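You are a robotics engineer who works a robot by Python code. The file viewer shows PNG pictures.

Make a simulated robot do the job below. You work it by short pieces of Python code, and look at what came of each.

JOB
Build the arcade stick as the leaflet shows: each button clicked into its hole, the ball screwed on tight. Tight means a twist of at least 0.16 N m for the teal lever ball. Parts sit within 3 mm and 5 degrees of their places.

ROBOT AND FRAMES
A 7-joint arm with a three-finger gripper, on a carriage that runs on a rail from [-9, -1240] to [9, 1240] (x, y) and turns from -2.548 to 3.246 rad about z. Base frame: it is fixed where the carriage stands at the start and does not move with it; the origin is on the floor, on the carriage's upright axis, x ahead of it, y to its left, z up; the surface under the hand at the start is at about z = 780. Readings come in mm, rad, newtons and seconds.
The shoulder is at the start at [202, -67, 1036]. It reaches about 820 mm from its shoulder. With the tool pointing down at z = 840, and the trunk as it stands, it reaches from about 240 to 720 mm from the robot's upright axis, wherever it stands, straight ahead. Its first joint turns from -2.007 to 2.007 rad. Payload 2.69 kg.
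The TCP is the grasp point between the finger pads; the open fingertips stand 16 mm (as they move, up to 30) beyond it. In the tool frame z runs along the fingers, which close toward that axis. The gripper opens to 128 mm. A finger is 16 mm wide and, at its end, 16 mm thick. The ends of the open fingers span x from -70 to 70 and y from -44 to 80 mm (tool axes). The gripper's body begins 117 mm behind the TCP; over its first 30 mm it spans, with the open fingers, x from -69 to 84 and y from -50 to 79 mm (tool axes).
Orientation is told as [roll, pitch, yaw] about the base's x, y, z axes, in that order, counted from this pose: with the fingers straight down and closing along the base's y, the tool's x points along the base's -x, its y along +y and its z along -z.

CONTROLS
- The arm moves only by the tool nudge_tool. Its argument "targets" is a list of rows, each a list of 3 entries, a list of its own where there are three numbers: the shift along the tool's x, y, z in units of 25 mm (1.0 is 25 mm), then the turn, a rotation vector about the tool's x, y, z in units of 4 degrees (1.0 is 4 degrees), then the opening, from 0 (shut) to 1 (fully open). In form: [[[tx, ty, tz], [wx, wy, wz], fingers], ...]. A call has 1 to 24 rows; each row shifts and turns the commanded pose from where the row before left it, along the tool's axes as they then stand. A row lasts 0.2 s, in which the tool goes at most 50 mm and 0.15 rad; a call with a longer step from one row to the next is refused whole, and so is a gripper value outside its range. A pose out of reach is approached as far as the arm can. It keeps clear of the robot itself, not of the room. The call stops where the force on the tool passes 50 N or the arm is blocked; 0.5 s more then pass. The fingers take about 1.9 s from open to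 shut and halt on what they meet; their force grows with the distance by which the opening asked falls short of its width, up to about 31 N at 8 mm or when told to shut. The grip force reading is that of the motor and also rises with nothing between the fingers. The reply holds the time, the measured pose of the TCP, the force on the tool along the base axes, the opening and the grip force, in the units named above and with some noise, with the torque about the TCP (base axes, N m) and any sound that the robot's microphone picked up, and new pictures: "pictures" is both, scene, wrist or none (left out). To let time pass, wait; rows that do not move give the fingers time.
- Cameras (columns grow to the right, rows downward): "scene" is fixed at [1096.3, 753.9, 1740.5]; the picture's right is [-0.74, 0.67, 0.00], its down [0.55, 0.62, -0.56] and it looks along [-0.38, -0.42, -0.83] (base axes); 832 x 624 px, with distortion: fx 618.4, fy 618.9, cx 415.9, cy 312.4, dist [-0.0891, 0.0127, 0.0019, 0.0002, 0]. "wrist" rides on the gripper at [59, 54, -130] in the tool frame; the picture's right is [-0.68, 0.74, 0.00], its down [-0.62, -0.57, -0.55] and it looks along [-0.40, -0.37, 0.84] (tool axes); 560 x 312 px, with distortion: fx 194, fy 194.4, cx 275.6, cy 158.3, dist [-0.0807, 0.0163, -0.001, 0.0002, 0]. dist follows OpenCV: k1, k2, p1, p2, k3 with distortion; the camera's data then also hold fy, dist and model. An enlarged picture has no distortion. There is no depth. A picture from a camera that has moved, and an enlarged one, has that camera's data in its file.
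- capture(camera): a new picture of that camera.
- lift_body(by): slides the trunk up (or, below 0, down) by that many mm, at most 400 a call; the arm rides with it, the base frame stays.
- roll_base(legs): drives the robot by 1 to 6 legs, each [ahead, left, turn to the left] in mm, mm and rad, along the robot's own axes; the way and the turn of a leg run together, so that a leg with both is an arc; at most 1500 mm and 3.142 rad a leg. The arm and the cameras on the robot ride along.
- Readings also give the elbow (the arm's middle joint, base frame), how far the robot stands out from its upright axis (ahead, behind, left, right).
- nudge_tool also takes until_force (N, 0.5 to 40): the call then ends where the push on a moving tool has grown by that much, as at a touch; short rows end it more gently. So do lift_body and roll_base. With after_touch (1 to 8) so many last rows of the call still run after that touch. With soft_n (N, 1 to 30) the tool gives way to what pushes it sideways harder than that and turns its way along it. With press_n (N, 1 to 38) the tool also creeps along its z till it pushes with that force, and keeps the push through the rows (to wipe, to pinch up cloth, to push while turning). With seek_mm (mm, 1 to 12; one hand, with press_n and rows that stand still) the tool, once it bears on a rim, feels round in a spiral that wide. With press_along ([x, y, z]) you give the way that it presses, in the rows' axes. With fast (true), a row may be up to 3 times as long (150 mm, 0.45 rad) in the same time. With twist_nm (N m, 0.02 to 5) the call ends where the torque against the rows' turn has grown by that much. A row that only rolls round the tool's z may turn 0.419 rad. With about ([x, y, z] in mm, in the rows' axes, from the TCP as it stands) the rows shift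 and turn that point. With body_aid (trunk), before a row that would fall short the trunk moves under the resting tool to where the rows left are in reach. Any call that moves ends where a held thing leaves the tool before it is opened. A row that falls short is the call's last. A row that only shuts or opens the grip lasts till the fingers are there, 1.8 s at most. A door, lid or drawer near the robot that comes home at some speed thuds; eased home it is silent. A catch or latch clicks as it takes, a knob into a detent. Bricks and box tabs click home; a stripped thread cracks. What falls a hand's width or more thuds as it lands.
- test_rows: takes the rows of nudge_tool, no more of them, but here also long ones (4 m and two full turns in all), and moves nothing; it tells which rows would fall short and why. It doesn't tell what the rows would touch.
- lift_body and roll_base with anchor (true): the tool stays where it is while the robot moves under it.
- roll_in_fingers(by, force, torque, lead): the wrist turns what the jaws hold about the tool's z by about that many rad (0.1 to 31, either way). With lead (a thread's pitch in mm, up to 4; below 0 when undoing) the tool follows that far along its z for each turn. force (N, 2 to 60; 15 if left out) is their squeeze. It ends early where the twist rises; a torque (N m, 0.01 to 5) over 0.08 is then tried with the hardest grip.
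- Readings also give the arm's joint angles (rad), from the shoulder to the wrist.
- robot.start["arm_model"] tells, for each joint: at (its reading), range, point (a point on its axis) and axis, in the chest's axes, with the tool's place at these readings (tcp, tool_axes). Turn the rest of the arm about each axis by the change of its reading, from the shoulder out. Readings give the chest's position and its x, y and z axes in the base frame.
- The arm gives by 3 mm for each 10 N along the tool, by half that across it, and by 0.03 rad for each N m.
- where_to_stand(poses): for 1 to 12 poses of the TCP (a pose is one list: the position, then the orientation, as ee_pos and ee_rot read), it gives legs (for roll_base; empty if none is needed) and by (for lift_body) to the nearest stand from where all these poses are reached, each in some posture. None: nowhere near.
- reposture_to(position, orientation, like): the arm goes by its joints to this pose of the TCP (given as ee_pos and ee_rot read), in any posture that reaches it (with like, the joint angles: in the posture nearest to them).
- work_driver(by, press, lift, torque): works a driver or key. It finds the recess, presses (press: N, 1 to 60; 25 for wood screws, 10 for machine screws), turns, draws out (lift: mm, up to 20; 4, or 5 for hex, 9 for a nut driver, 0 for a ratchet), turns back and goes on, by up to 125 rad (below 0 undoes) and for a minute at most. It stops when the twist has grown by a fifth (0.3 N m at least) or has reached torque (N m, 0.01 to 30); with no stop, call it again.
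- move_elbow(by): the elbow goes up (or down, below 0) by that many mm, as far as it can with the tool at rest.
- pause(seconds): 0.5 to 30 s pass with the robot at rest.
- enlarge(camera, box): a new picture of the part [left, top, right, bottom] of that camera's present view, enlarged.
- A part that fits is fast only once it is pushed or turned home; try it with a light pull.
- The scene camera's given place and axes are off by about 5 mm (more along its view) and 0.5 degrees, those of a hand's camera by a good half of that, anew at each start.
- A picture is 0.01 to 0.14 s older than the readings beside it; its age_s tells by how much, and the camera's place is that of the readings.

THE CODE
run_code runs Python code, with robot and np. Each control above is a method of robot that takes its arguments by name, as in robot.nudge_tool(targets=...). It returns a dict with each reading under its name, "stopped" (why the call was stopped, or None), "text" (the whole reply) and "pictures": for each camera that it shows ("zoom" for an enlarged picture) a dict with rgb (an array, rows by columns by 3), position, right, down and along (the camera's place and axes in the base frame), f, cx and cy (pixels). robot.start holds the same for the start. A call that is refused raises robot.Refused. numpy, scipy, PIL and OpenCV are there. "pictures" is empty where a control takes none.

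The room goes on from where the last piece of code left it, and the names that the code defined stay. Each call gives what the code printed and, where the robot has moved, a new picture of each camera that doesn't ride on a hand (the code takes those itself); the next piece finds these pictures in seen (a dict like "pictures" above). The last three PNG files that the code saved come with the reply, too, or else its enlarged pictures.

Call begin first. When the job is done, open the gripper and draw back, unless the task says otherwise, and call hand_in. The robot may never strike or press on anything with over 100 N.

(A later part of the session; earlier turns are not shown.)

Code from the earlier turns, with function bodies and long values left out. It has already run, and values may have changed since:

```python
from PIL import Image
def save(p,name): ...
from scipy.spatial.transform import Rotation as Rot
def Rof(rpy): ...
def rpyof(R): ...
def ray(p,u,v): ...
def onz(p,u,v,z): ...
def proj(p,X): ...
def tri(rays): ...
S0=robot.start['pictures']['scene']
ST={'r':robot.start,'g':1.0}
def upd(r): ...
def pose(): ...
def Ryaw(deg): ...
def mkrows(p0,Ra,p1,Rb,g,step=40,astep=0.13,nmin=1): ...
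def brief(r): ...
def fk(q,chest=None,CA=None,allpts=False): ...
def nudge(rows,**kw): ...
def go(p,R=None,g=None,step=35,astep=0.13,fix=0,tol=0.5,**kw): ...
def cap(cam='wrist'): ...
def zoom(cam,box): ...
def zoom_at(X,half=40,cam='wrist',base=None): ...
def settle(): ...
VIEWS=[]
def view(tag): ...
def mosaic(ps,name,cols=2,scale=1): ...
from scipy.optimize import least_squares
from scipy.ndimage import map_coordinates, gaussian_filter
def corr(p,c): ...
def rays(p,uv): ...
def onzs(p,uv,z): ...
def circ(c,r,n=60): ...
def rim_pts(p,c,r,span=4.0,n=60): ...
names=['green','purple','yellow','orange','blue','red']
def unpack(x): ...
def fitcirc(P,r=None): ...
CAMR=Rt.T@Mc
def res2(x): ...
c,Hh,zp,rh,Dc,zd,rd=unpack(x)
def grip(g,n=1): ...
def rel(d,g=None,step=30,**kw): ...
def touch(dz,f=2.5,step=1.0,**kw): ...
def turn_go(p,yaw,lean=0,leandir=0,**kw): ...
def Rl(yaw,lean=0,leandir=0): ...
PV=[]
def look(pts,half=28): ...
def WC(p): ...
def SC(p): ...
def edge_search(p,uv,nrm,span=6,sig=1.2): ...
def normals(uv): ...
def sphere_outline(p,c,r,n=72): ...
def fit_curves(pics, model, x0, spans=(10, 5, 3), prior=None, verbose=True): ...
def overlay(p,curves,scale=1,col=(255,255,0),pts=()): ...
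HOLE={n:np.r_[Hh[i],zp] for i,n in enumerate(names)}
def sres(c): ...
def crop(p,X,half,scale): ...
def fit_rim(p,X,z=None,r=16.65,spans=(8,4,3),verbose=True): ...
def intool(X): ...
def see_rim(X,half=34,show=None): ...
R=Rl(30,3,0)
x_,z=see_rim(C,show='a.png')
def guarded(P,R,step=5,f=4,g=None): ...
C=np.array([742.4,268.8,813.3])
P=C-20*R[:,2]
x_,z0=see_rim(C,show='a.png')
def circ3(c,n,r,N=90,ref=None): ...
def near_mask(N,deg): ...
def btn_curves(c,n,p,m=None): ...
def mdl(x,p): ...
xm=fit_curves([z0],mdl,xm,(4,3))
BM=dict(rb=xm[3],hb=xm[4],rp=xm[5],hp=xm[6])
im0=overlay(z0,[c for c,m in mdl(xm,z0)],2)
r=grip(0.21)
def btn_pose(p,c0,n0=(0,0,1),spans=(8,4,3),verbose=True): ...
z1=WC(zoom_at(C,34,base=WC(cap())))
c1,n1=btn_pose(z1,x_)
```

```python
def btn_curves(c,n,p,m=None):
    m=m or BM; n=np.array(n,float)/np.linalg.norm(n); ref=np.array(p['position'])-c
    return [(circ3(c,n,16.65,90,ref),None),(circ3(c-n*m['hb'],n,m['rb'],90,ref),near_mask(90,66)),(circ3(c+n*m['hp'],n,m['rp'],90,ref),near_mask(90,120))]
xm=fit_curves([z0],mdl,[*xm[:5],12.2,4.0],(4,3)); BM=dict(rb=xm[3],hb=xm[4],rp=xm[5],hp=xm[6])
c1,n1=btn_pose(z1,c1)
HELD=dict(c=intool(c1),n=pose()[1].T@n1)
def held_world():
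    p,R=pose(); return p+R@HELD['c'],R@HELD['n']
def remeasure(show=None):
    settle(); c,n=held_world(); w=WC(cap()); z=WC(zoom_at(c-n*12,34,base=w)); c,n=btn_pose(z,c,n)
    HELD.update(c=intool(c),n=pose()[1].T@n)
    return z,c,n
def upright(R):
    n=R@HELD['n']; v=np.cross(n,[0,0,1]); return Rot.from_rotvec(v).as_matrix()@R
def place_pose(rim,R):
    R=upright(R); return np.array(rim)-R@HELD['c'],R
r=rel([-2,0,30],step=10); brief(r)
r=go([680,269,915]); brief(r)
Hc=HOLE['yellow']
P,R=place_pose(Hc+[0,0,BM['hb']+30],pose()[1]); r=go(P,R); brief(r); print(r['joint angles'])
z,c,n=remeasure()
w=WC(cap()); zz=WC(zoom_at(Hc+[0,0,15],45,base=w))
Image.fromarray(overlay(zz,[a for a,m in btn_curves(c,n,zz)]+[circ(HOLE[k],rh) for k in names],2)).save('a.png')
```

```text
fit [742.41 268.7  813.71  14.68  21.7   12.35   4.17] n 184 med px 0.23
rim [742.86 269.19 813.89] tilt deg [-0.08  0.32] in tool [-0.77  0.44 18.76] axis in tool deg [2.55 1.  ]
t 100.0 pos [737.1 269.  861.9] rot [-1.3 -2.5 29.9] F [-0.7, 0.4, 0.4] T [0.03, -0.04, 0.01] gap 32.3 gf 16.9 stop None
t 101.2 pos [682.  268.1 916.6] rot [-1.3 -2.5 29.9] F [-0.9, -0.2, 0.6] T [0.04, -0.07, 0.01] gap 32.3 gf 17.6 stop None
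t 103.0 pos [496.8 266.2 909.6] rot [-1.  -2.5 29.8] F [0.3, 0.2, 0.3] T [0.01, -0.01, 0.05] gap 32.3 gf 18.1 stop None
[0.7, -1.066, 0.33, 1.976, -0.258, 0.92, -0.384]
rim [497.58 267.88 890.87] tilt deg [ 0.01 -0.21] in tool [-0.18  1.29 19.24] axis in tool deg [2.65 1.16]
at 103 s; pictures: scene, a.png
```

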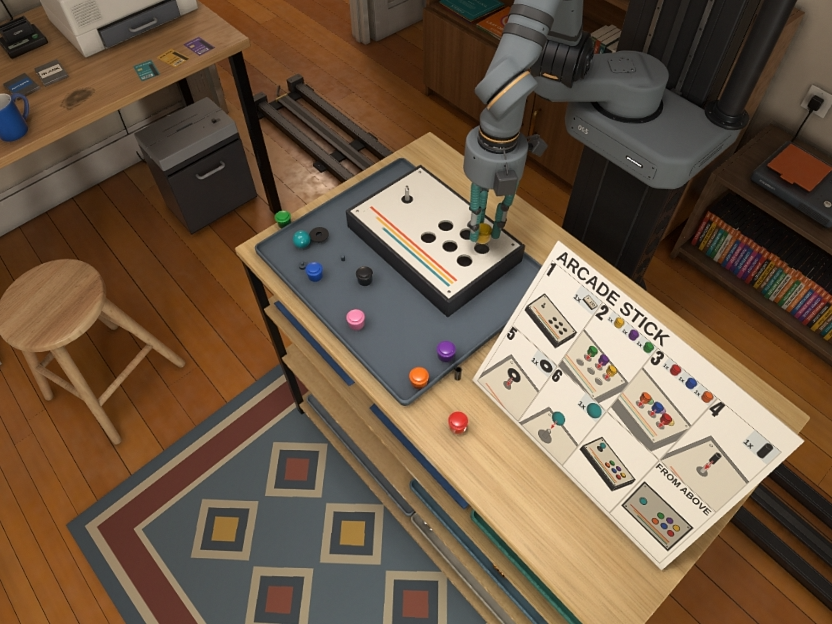

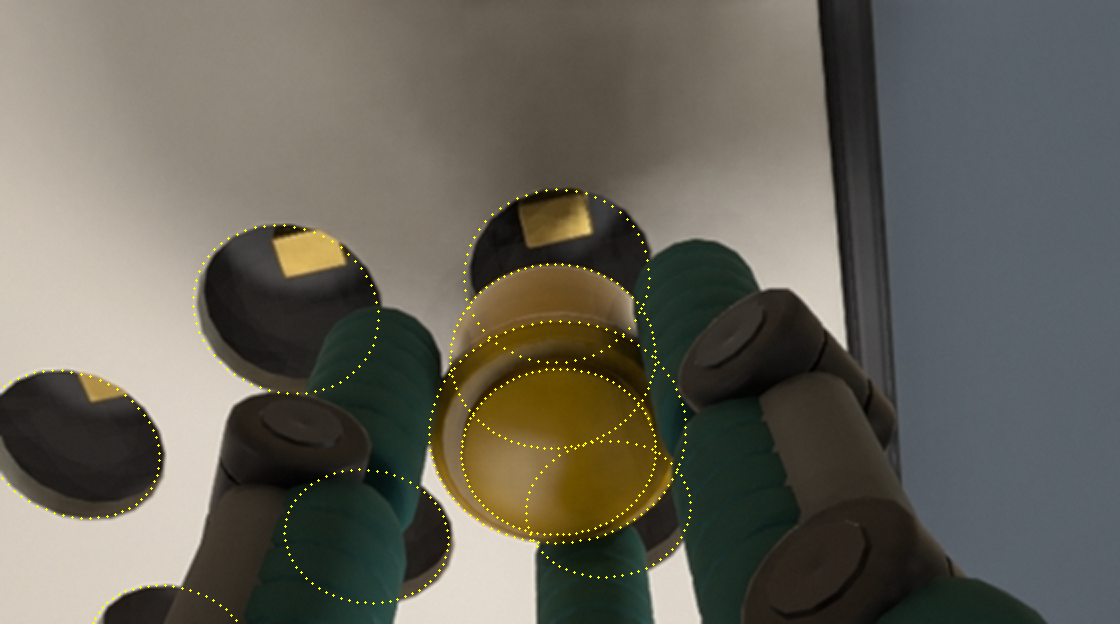

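```python
EMPTY=list(names)
def hole_offset(p,keys=None):
    # offset of the panel as this picture shows it, from the visible rim arcs
    keys=keys or EMPTY; d=np.zeros(3); rgb=np.asarray(p['rgb'],float);H,W=rgb.shape[:2]
    def samp(uv): return np.array([map_coordinates(rgb[...,k],[uv[:,1],uv[:,0]],order=1,mode='nearest') for k in range(3)]).T
    for sp in (9,5,3):
        P=[];K=[]
        for k in keys:
            c=HOLE[k]+d; ref=np.array(p['position'])-c
            uv=proj(p,circ3(c,[0,0,1],rh,72,ref)); n=normals(uv); n*=np.sign(((uv-uv.mean(0))*n).sum(1))[:,None]
            e,ok=edge_search(p,uv,n,sp); ok&=near_mask(72,80)
            o=samp(e+n*3);i=samp(e-n*3)
            ok&=(o.mean(1)>70)&(o[:,0]>=o[:,1]-2)&(o[:,0]-o[:,2]<45)&(i.mean(1)<o.mean(1)-35)&(i[:,1]-i[:,0]<6)&(np.ptp(i,axis=1)<22)
            if ok.sum(): P.append(onzs(p,e[ok],zp)[:,:2]-HOLE[k][:2])
        if not P: print('no rim points'); return d,0
        P=np.vstack(P)
        s=least_squares(lambda v:np.r_[np.linalg.norm(P-v,axis=1)-rh,v*0.05],d[:2],loss='cauchy',f_scale=0.2); d=np.r_[s.x,0]
    return d,len(P)
def align_meas(key,show=None):
    z,c,n=remeasure()
    zz=WC(zoom_at(HOLE[key]+[0,0,5],42,base=WC(cap()))); d,k=hole_offset(zz)
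    foot=c-n*BM['hb']; err=foot-(HOLE[key]+d)
    print('panel offset',d,'pts',k,'foot - hole',err)
    if show: Image.fromarray(overlay(zz,[a for a,m in btn_curves(c,n,zz)[:2]]+[circ(HOLE[k]+d,rh) for k in EMPTY],2)).save(show)
    return err,d
err,d=align_meas('yellow')
P,R=place_pose(Hc+d+[0,0,BM['hb']+4],pose()[1]); r=guarded(P,R); brief(r)
err,d=align_meas('yellow','a.png')
```

```text
rim [497.69 267.89 890.78] tilt deg [ 0.01 -0.21] in tool [-0.13  1.2  19.33] axis in tool deg [2.66 1.16]
panel offset [0.07 0.78 0.  ] pts 74 foot - hole [-0.05 -2.2  27.29]
t 105.4 pos [495.2 270.6 886.2] rot [-1.5 -2.9 30. ] F [0.4, 0.6, -0.4] T [0.0, -0.01, -0.02] gap 32.3 gf 17.5 stop None
rim [497.   271.19 867.17] tilt deg [-0.21  0.24] in tool [-0.65  0.5  19.18] axis in tool deg [2.8  1.23]
panel offset [-0.8   0.06  0.  ] pts 64 foot - hole [0.21 1.65 3.68]
at 106 s; pictures: scene, a.png
```

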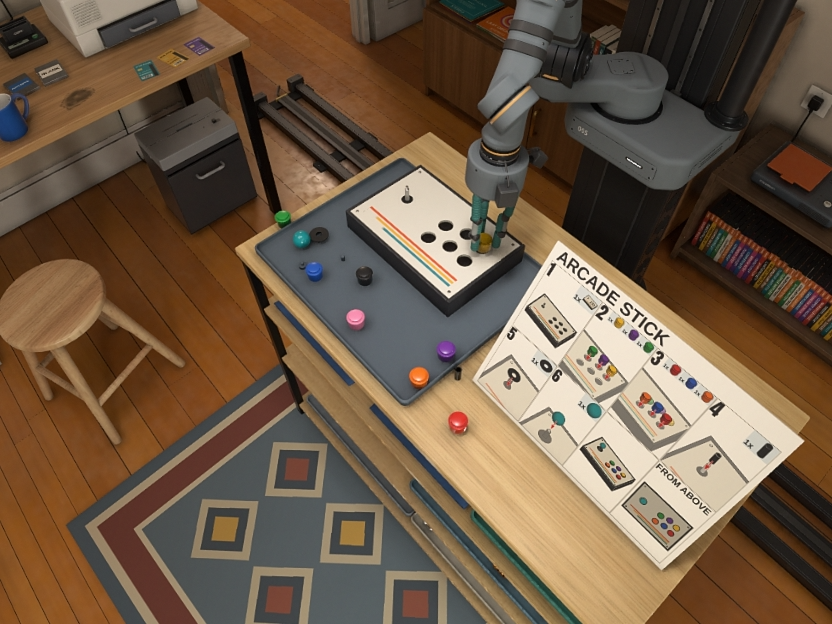

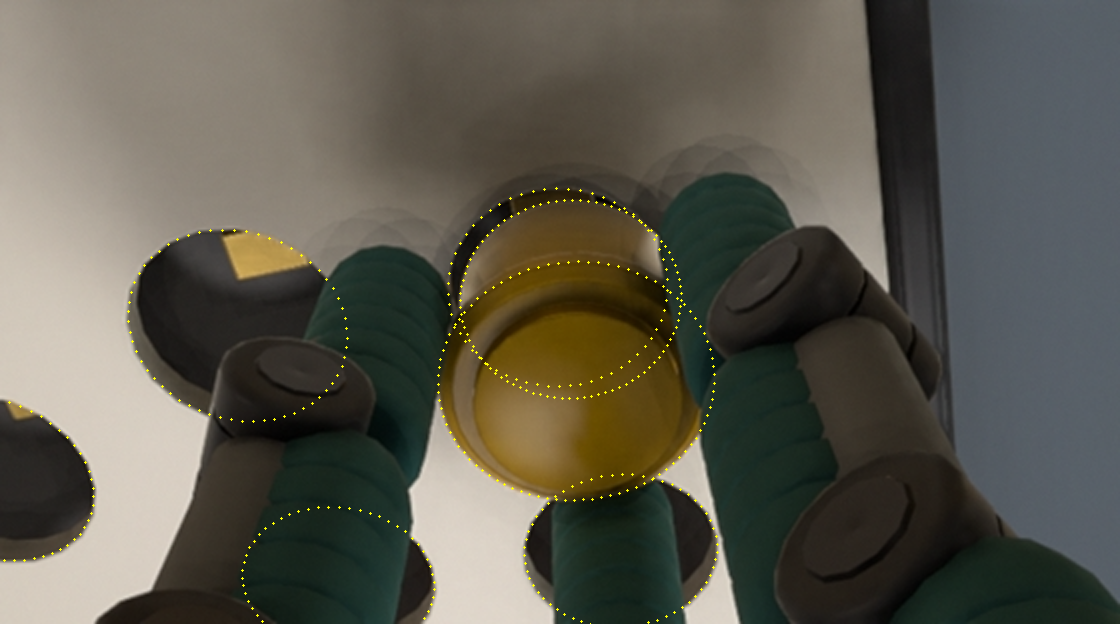

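```python
for d_ in VIEWS+PV:
    p=d_['full']; pp,RR=p['tool']; M=np.array([p['right'],p['down'],p['along']]).T
    print(RR.T@(p['position']-pp), np.degrees(Rot.from_matrix((RR@CAMR).T@M).as_rotvec()), 'fk-ee',fk(d_['r']['joint angles'],np.array(d_['r']['chest position']),np.array(d_['r']['chest axes']).T)[0]-pp)
r=rel([-0.2,-1.6,-1.0]); brief(r)
err,d=align_meas('yellow','a.png')
```

```text
[  59.15   52.76 -132.4 ] [-0.  0.  0.] fk-ee [ 0.39 -1.35 -0.64]
[  59.09   54.93 -131.92] [ 0.12 -0.09 -0.04] fk-ee [ 0.56 -0.55 -1.25]
[  59.64   53.66 -129.97] [-0.11 -0.03 -0.02] fk-ee [ 1.77 -0.96 -2.81]
[  57.95   53.88 -132.41] [0.04 0.06 0.01] fk-ee [ 0.09 -0.43 -1.41]
[  59.41   54.69 -132.15] [-0.03  0.09 -0.18] fk-ee [ 0.88 -0.23 -1.21]
[  59.76   54.88 -130.8 ] [0.02 0.13 0.08] fk-ee [-0.19  0.55 -0.84]
[  58.76   53.45 -131.98] [-0.    0.07  0.09] fk-ee [ 0.49  0.22 -0.02]
[  59.64   53.43 -130.51] [ 0.    0.06 -0.11] fk-ee [ 1.15 -0.15 -1.52]
[  59.73   55.03 -131.09] [ 0.04 -0.03  0.03] fk-ee [ 1.11 -0.23 -1.79]
[  59.7    52.44 -132.28] [ 0.05  0.03 -0.08] fk-ee [-0.29 -0.28 -0.47]
[  59.95   55.18 -131.97] [-0.06  0.13 -0.09] fk-ee [ 0.72 -0.44 -0.17]
[  60.14   54.01 -132.06] [ 0.07  0.12 -0.18] fk-ee [-0.43  0.46  0.65]
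[  59.07   55.29 -130.05] [-0.04  0.11  0.17] fk-ee [ 0.73  0.12 -0.93]
[  58.83   54.83 -131.77] [-0.05  0.   -0.02] fk-ee [ 0.49 -0.77 -0.07]
[  57.95   55.31 -130.99] [0.09 0.08 0.04] fk-ee [-0.03 -0.2  -0.72]
t 106.4 pos [495.3 269.  886.1] rot [-1.4 -2.8 29.9] F [-0.2, -1.1, -1.0] T [0.03, -0.02, 0.0] gap 32.3 gf 17.5 stop None
rim [498.07 269.89 867.26] tilt deg [-0.2   0.19] in tool [-1.79 -0.05 18.96] axis in tool deg [2.84 1.28]
panel offset [0.22 0.21 0.  ] pts 54 foot - hole [0.26 0.23 3.78]
at 107 s; pictures: scene, a.png
```

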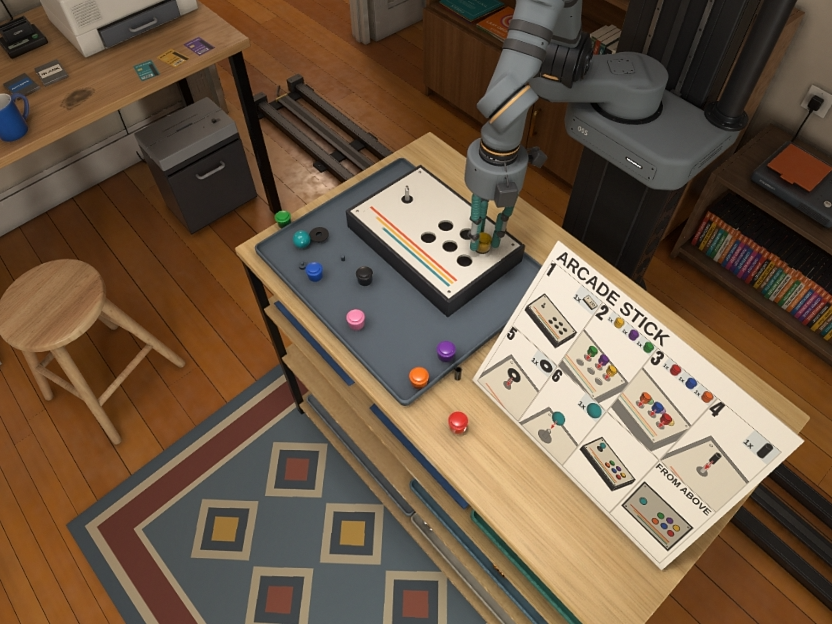

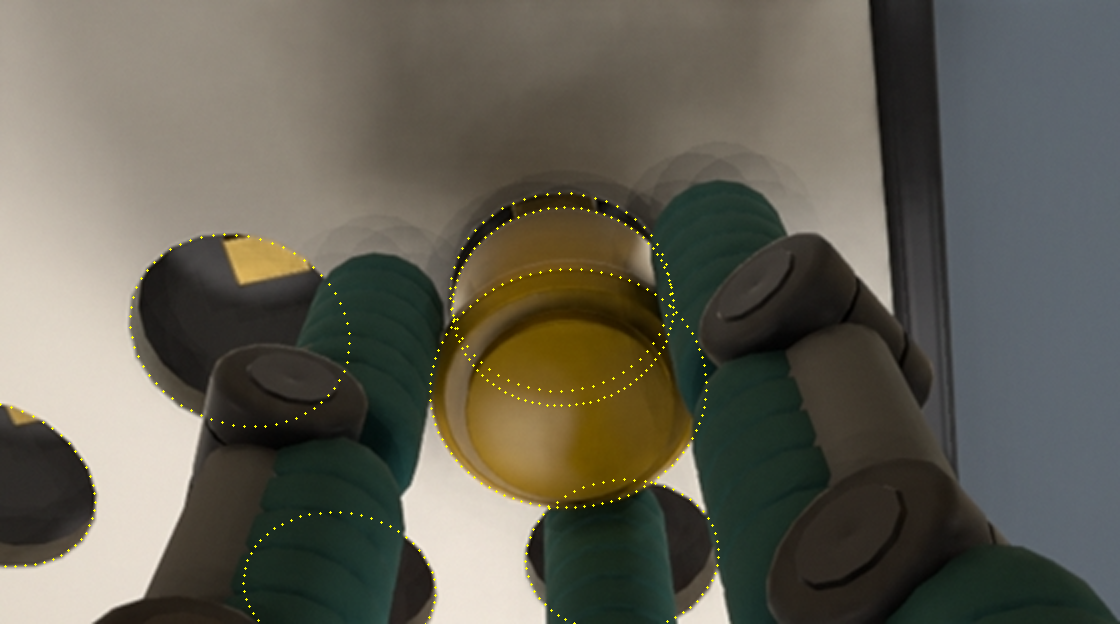

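```python
r=touch(12.3,f=5,step=0.8); brief(r); print(r['text'].split('\n')[-1])
err,d=align_meas('yellow','a.png')
```

```text
t 110.3 pos [496.6 269.2 872.7] rot [-1.5 -2.9 30. ] F [0.0, 0.0, 1.0] T [-0.02, 0.03, -0.02] gap 32.3 gf 17.9 stop None
chest axes: [[1.0, 0.0032, 0.0], [-0.0032, 1.0, 0.0], [0.0, 0.0, 1.0]]
rim [502.16 269.51 846.39] tilt deg [-3.98  4.66] in tool [-3.62 -1.79 26.69] axis in tool deg [ 1.79 -4.48]
panel offset [-0.77 -0.06  0.  ] pts 50 foot - hole [  6.78  -1.58 -16.98]
at 111 s; pictures: scene, a.png
```

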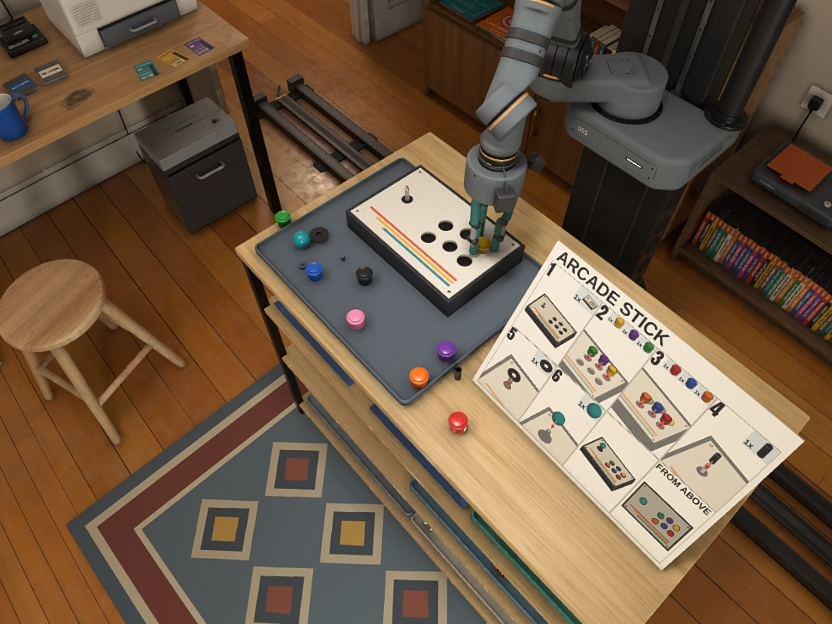

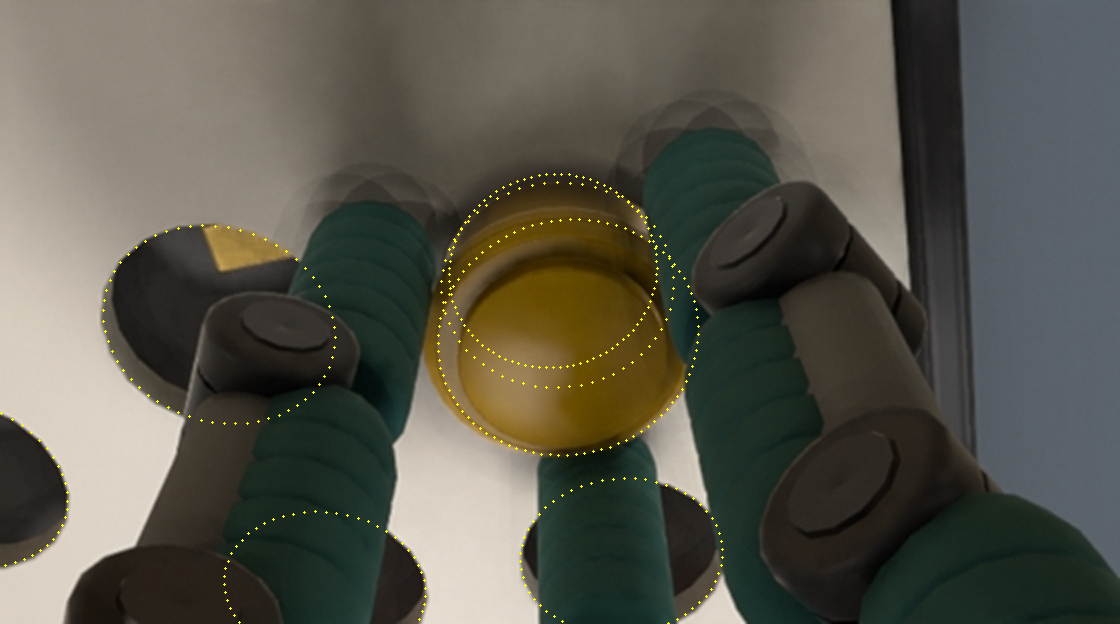

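```python
def snd(r):
    for k in r:
        if k not in KNOWN: print('>>',k,':',r[k])
KNOWN=set(robot.start.keys())|{"joints allow a turn about the tool's z of"}
r=grip(0.33); brief(r); snd(r)
r=rel([0,0,25],step=10); brief(r); snd(r)
settle(); z=WC(zoom_at(Hc,34,base=WC(cap()))); s=SC(zoom_at(Hc,52,'scene',base=S0))
def rim_z(p,Hc,z0):
    return fit_curves([p],lambda x,p:[(circ([x[0],x[1],x[2]],16.65,90),None)],[Hc[0],Hc[1],z0],(10,5,3))
mosaic([overlay(z,[circ(Hc+[0,0,1],16.65)],1.5),overlay(s,[circ(Hc+[0,0,1],16.65)])],'a.png')
```

```text
t 111.4 pos [496.6 269.2 872.8] rot [-1.5 -2.9 30. ] F [-0.1, -1.1, -0.1] T [-0.01, -0.03, 0.01] gap 43.0 gf 0.2 stop None
>> mean force : [-0.17, 0.34, -0.23]
t 112.5 pos [496.  269.8 897.8] rot [-1.5 -2.9 29.7] F [1.1, 0.3, 0.6] T [0.02, 0.02, 0.02] gap 43.0 gf 0.0 stop None
at 113 s; pictures: scene, a.png
```

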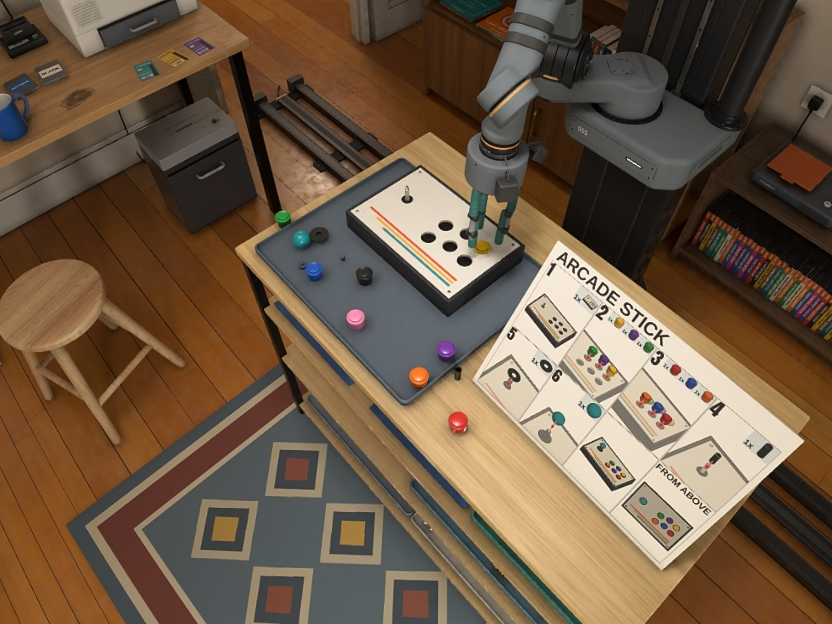

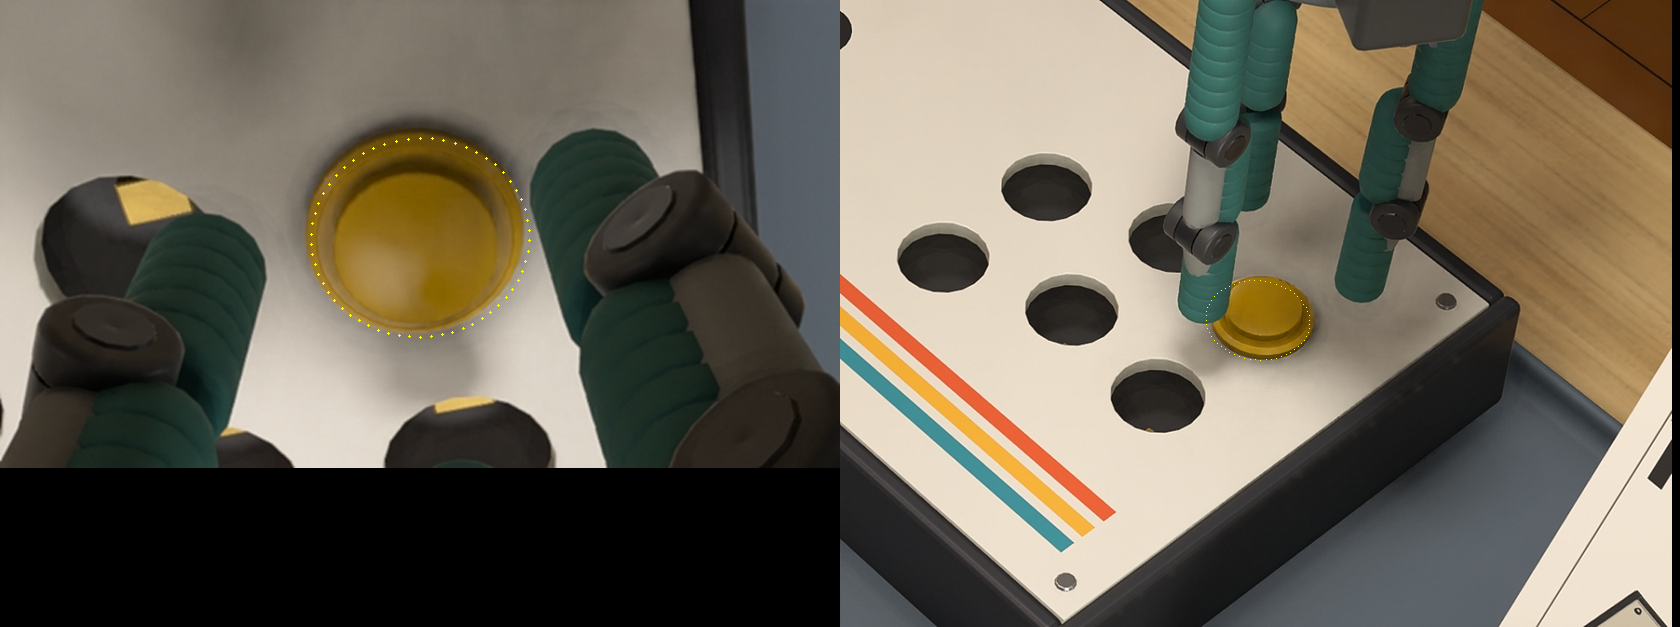

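```python
KNOWN.add('mean force')
S_before=s
r=grip(0.03); r=go(Hc+[0,0,44],Ryaw(30),step=8); ST['lean']=(0,0); brief(r)
r=touch(16,f=3,step=0.8); brief(r); snd(r)
r=touch(10,f=25,step=0.5); brief(r); snd(r); print(r['text'])
```

```text
t 114.8 pos [498.5 268.1 886.2] rot [ 0.1 -0.2 29.8] F [0.3, -0.3, 0.4] T [0.02, 0.02, -0.01] gap 3.4 gf 0.1 stop None
t 118.6 pos [499.6 269.9 874. ] rot [ 0.1 -0.2 29.8] F [0.3, 0.1, -0.1] T [0.0, 0.0, 0.02] gap 3.4 gf 0.1 stop stopped in row 17: the force on the tool changed by as much as was asked; the commanded pose now lies on the row's line, as far along as the tool got
>> heard : snap
>> stopped in row 17 : the force on the tool changed by as much as was asked; the commanded pose now lies on the row's line, as far along as the tool got
t 122.8 pos [498.7 269.7 874.7] rot [-0.1 -0.7 29.8] F [1.9, -0.5, 24.6] T [-0.01, 0.0, 0.0] gap 2.4 gf 5.5 stop None
t: 122.8
ee_pos: [498.7, 269.7, 874.7]
ee_rot: [-0.002, -0.013, 0.52]
ft_force: [1.9, -0.5, 24.6]
ft_torque: [-0.01, 0.0, 0.0]
finger_gap: 2.4
grip_force: 5.5
joint angles: [0.696, -1.056, 0.436, 1.96, -0.223, 0.855, -0.382]
elbow: [326.3, 199.7, 1303.0]
joints allow a turn about the tool's z of: [3.491, -2.618]
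trunk travel left (down, up): [-672.0, 318.0]
robot x, y, heading: [-1.2, 249.5, 0.007]
stands out: [564.0, 219.0, 1203.0, 1699.0]
chest position: [-1.0, 247.5, 1055.7]
chest axes: [[1.0, 0.0032, 0.0018], [-0.0032, 1.0, 0.0002], [-0.0018, -0.0002, 1.0]]
at 123 s; pictures: scene
```

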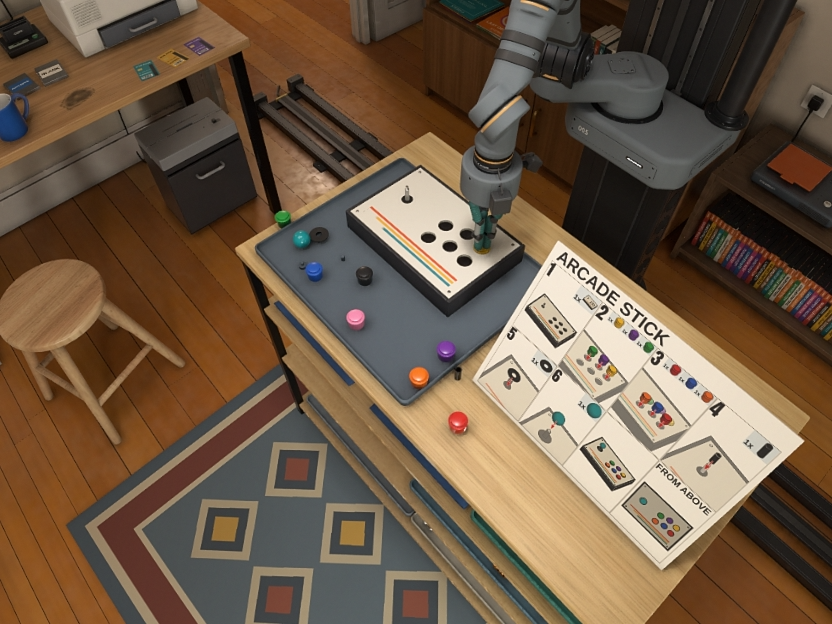

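```python
r=rel([0,0,10],step=5); r=rel([0,0,45]); brief(r); snd(r)
EMPTY.remove('yellow')
r=go([600,300,925],Ryaw(30),g=0.42); brief(r)
s=SC(zoom_at(Hc,52,'scene',base=S0))
mosaic([overlay(crop(S_before,Hc,75,5),[circ(Hc+[0,0,1],16.65)]),overlay(crop(s,Hc,75,5),[circ(Hc+[0,0,1],16.65)])],'a.png')
```

```text
STOPPED: stopped in row 2: the held thing left the tool; the commanded pose is now the measured one
t 124.2 pos [497.7 267.5 874.4] rot [ 0.1 -0.1 29.8] F [-0.1, 0.3, -0.3] T [0.01, 0.01, 0.03] gap 3.2 gf 0.0 stop stopped in row 2: the held thing left the tool; the commanded pose is now the measured one
>> stopped in row 2 : the held thing left the tool; the commanded pose is now the measured one
t 125.5 pos [601.5 300.5 927.8] rot [ 0.3 -0.1 29.7] F [-0.3, -0.2, -0.2] T [-0.02, -0.01, 0.02] gap 53.8 gf 0.1 stop None
at 126 s; pictures: scene, a.png
```

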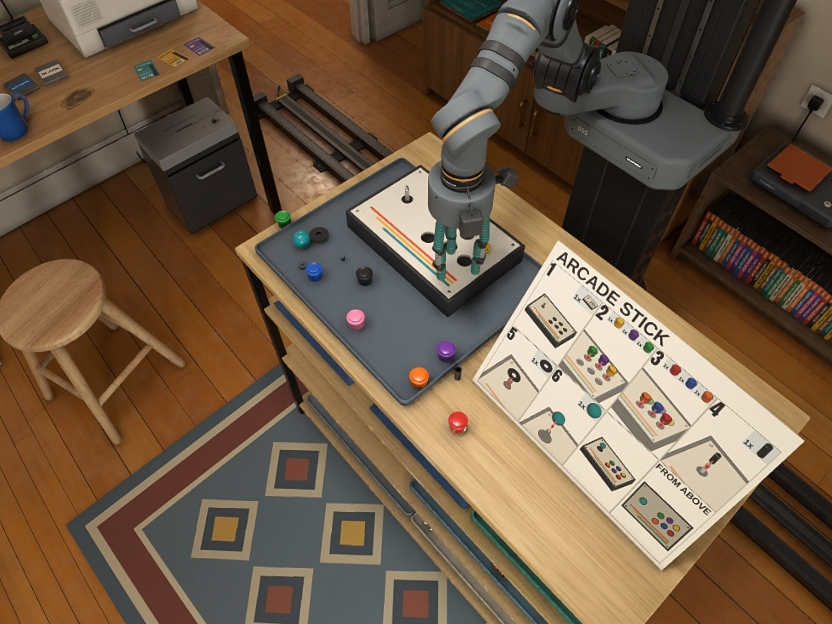

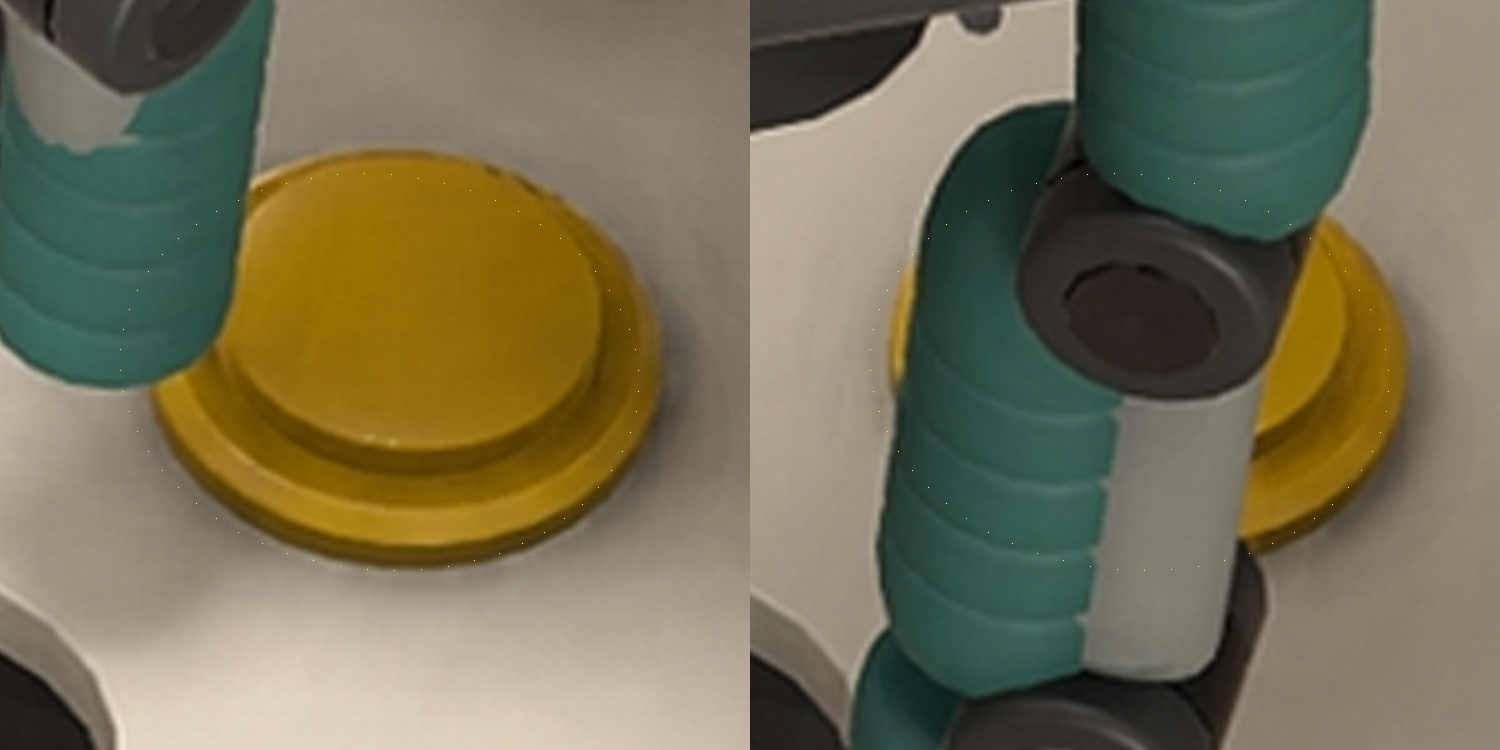

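```python
def lift(dz,step=10,dxy=(0,0),holding=False):
    z0=pose()[0][2]
    for k in range(4):
        rem=z0+dz-pose()[0][2]
        if k and rem<2.5: break
        r=rel([dxy[0]*rem/dz,dxy[1]*rem/dz,rem],step=step); snd(r)
        if not r['stopped']: break
        if holding or 'held thing' not in r['stopped']: raise RuntimeError(r['stopped'])
    return r
def chk(r):
    snd(r)
    if r['stopped']: raise RuntimeError(r['stopped'])
    return r
def hover(C,R,h=25,s=19.5,show='a.png'):
    P=np.array(C)-s*R[:,2]
    chk(go(P+[0,0,h+30],R)); chk(go(P+[0,0,h],R,step=10)); brief(ST['r'])
    x_,z=see_rim(C,show=show); print('rim',x_,'in tool',intool(x_)); return x_,z
ST['yaw']=46
C=np.array([690.5,374.9,813.7]); R=Rl(46)
chk(go([670,340,910],R,g=0.40))
x_,z=hover(C,R); print(ST['r']['elbow'],ST['r']['joint angles'])
s=SC(zoom_at(HOLE['yellow'],52,'scene',base=S0))
s2=SC(zoom_at(C,52,'scene',base=S0))
mosaic([overlay(crop(s,Hc,75,5),[circ(Hc+[0,0,1],16.65)]),s2],'b.png')
```

```text
t 128.6 pos [688.9 374.  856.6] rot [ 0.1  0.  46.2] F [-0.2, 0.4, -0.3] T [0.04, -0.01, -0.01] gap 51.0 gf 0.1 stop None
fit [691.3  374.96] n 90 med px 0.34
rim [691.3  374.96 813.7 ] in tool [-2.35 -0.97 43.1 ]
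[465.8, 306.9, 1175.5] [0.143, -0.442, 1.021, 0.86, -0.435, 1.497, -0.941]
at 129 s; pictures: scene, a.png, b.png
```

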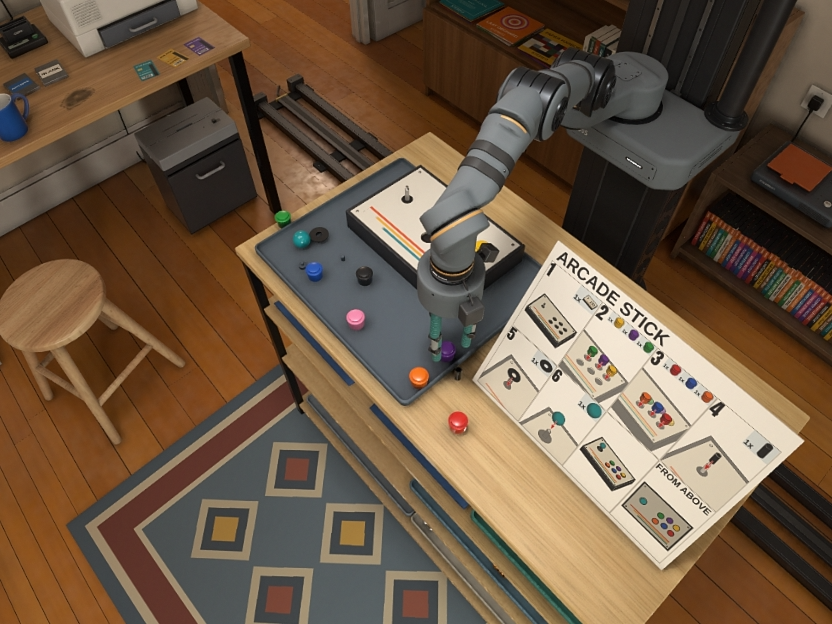

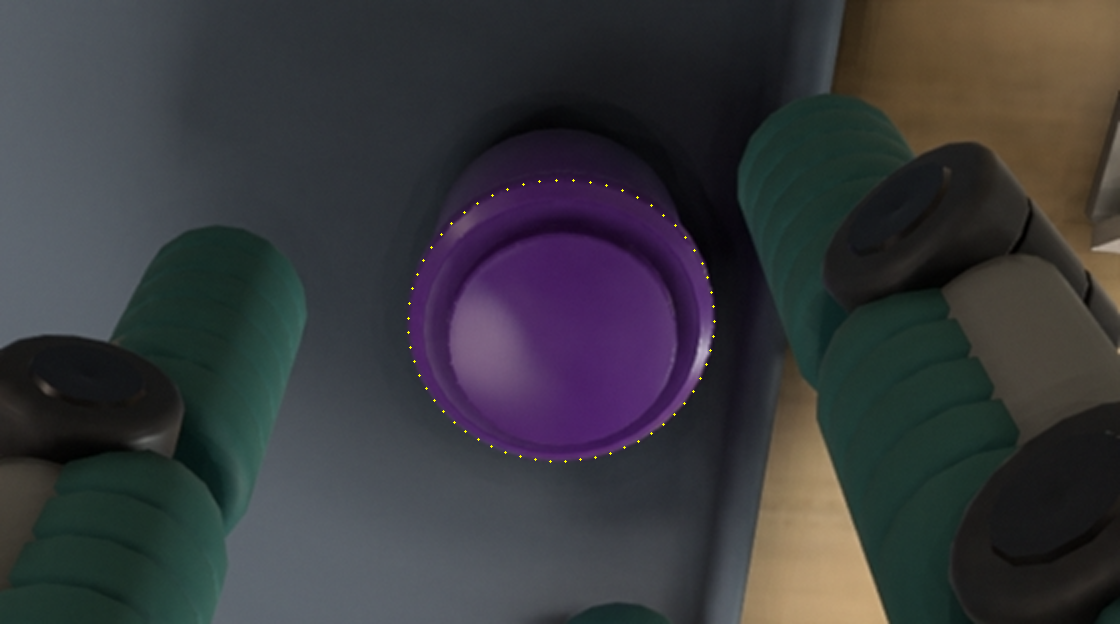

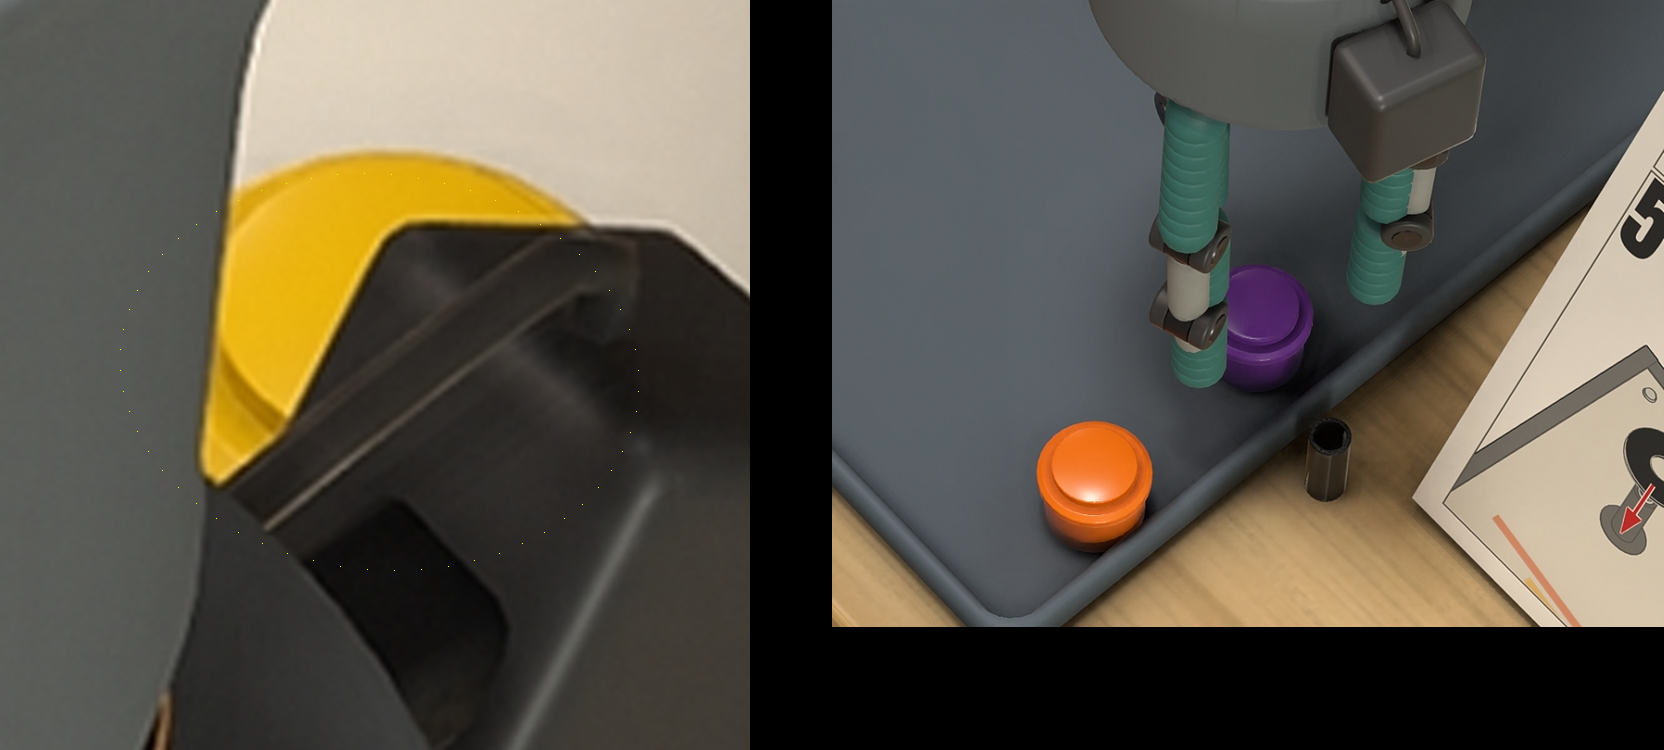

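```python
def descend_grip(x_,R,s=19.5,show='a.png'):
    P=np.array(x_)-s*R[:,2]
    chk(guarded(P,R,step=4)); brief(ST['r'])
    x2,z=see_rim(x_); t=intool(x2); print('rim in tool',t)
    if np.hypot(*t[:2])>1.8:
        e=pose()[1]@np.r_[t[:2],0]; chk(rel([e[0]*.8,e[1]*.8,0])); x2,z=see_rim(x_); print('rim in tool',intool(x2))
    chk(grip(0.31)); chk(grip(0.21)); brief(settle())
    z1=WC(zoom_at(x2,34,base=WC(cap()))); c1,n1=btn_pose(z1,x2)
    HELD.update(c=intool(c1),n=pose()[1].T@n1)
    if show: Image.fromarray(overlay(z1,[c for c,m in btn_curves(c1,n1,z1)],2)).save(show)
descend_grip(x_,R)
lift(35,holding=True); brief(ST['r'])
```

```text
t 130.8 pos [693.7 374.5 835. ] rot [ 0.   0.1 45.7] F [0.1, -0.4, 0.7] T [-0.02, 0.03, 0.0] gap 51.0 gf 0.1 stop None
fit [691.8  374.57] n 90 med px 0.44
rim in tool [ 1.39  1.41 21.3 ]
fit [690.44 374.87] n 90 med px 0.68
rim in tool [ 0.88  0.88 19.9 ]
t 134.2 pos [691.6 374.9 833.8] rot [-0.6  0.  45.8] F [-0.1, -0.2, -0.3] T [0.01, -0.05, 0.02] gap 32.3 gf 17.8 stop None
rim [691.83 374.51 813.5 ] tilt deg [-0.01  0.2 ] in tool [ 0.12 -0.23 20.31] axis in tool deg [0.14 0.43]
t 135.3 pos [690.7 375.9 867.8] rot [-0.5  0.  45.8] F [0.4, 0.6, 0.3] T [-0.01, 0.0, 0.0] gap 32.3 gf 17.3 stop None
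at 135 s; pictures: scene, a.png
```

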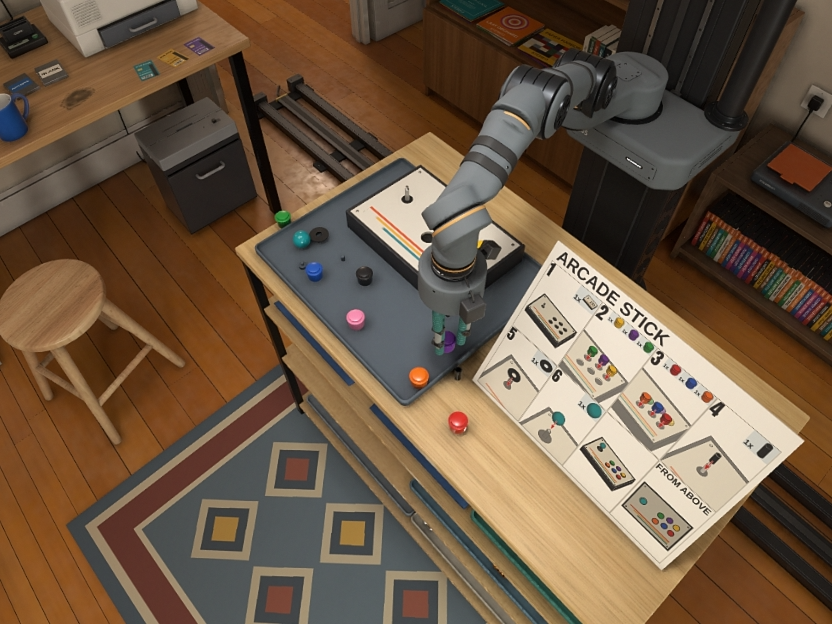

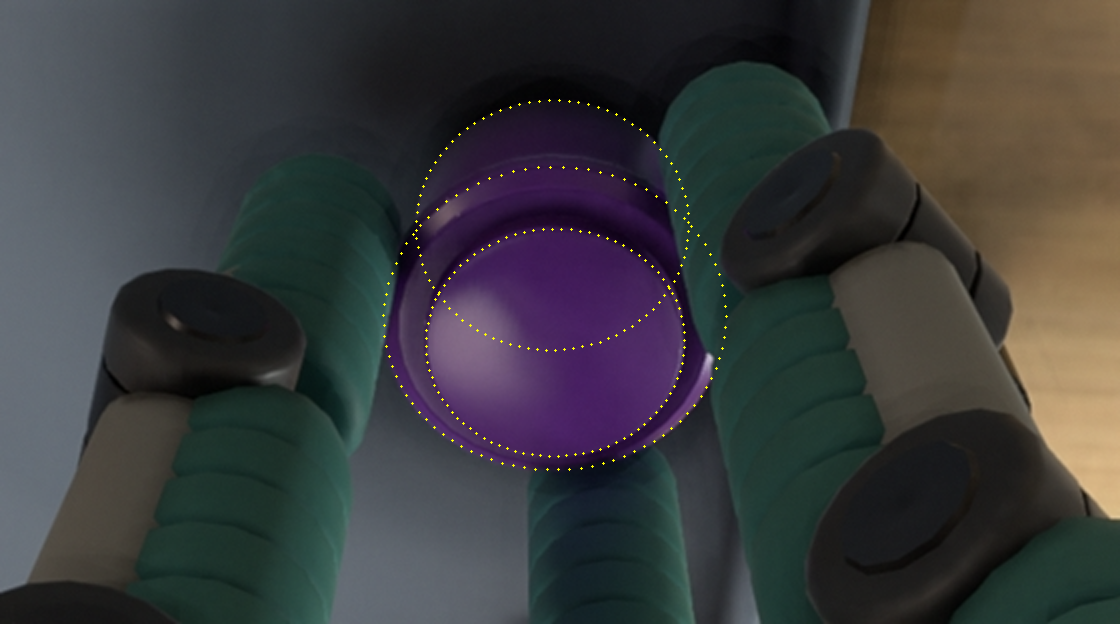

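```python
def approach_hole(key,R=None):
    Hc=HOLE[key]; R=pose()[1] if R is None else R
    P,R=place_pose(Hc+[0,0,BM['hb']+30],R); chk(go(P,R)); brief(ST['r'])
    err,d=align_meas(key)
    p0,Ra=pose(); Rb=upright(Ra); c,n=held_world()
    P=c+np.r_[-err[:2],-(err[2]-5)]-Rb@HELD['c']; chk(guarded(P,Rb)); 
    for k in range(4):
        err,d=align_meas(key,'a.png')
        if np.hypot(*err[:2])<0.5: break
        chk(rel([-err[0]*.85,-err[1]*.85,0]))
    brief(ST['r']); return err
chk(go([675,330,915]))
err=approach_hole('purple')
```

```text
t 138.1 pos [493.3 222.5 915.3] rot [-0.6 -0.2 45.8] F [0.2, -0.9, -0.9] T [-0.01, -0.02, -0.02] gap 32.3 gf 17.5 stop None
rim [493.63 222.64 894.25] tilt deg [-0.29  0.04] in tool [ 0.11  0.36 21.04] axis in tool deg [-0.12  0.34]
panel offset [-1.4  -0.58  0.  ] pts 38 foot - hole [ 1.79 -2.26 30.77]
rim [492.25 225.71 868.09] tilt deg [-0.06 -0.31] in tool [-0.63 -0.78 20.21] axis in tool deg [-0.15  0.29]
panel offset [-0.04  0.32  0.  ] pts 24 foot - hole [-1.04  0.05  4.61]
rim [492.94 225.11 868.6 ] tilt deg [-0.13 -0.52] in tool [ 0.09 -1.33 19.  ] axis in tool deg [-0.35  0.39]
panel offset [0.01 0.36 0.  ] pts 24 foot - hole [-0.37 -0.51  5.12]
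rim [493.87 225.   868.11] tilt deg [-0.08 -0.35] in tool [ 0.22 -1.64 20.79] axis in tool deg [-0.19  0.3 ]
panel offset [ 0.13 -0.55  0.  ] pts 28 foot - hole [0.42 0.22 4.63]
t 142.6 pos [492.8 226.3 888.9] rot [-0.1 -0.1 45.7] F [-0.1, 0.8, 0.5] T [0.0, -0.01, -0.01] gap 32.3 gf 17.6 stop None
at 143 s; pictures: scene, a.png
```

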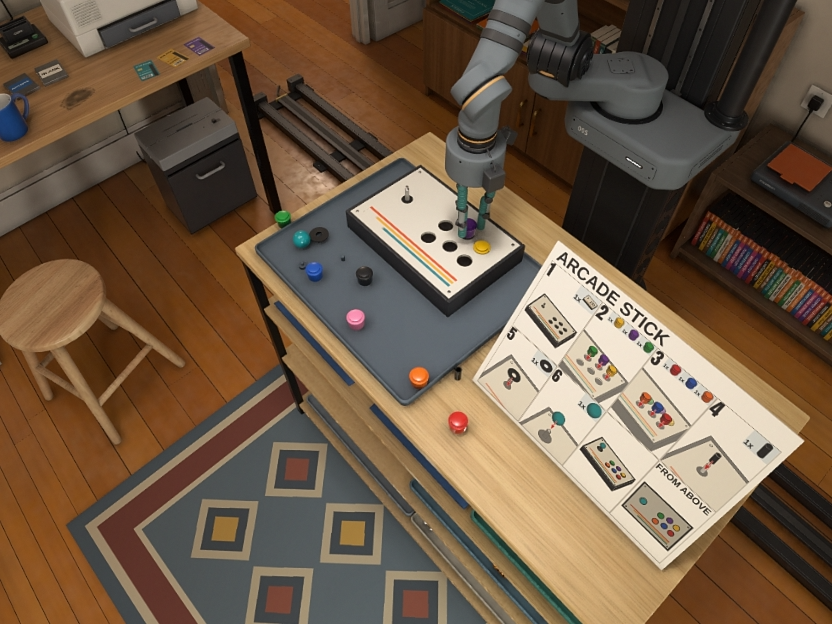

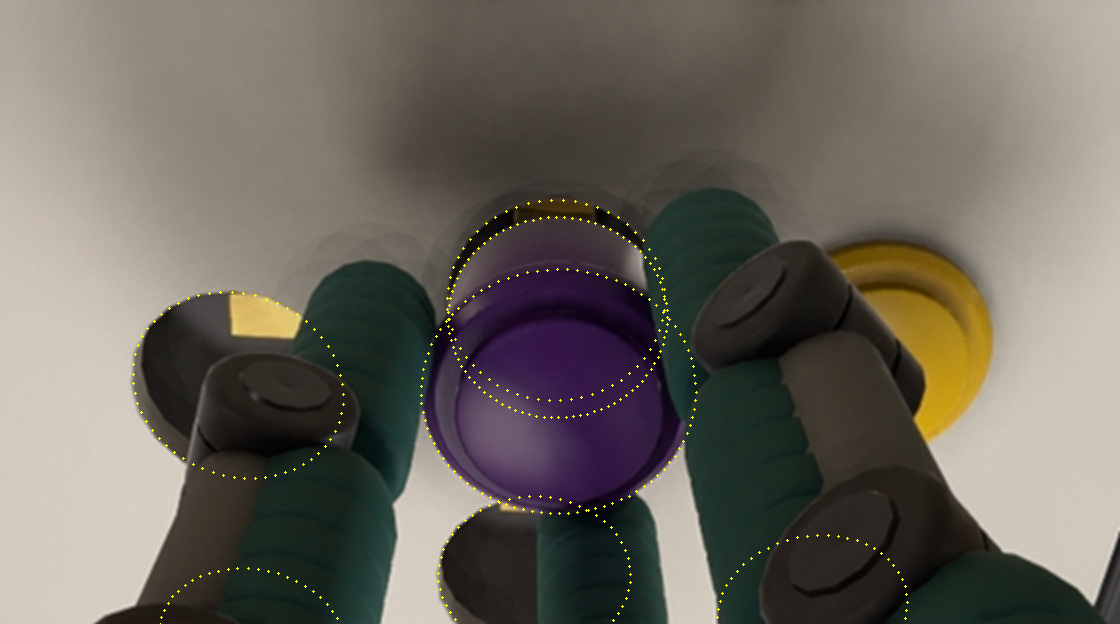

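```python
r=touch(err[2]+9,f=5,step=0.8); brief(r); snd(r)
settle(); z=WC(zoom_at(HOLE['purple']+[0,0,8],34,base=WC(cap()))); Image.fromarray(overlay(z,[circ(HOLE['purple'],rh)],2)).save('a.png')
```

```text
t 146.5 pos [493.9 226.1 874.9] rot [-0.1 -0.1 45.7] F [0.6, -0.4, -0.2] T [-0.02, -0.02, -0.01] gap 32.3 gf 17.6 stop None
at 147 s; pictures: scene, a.png
```

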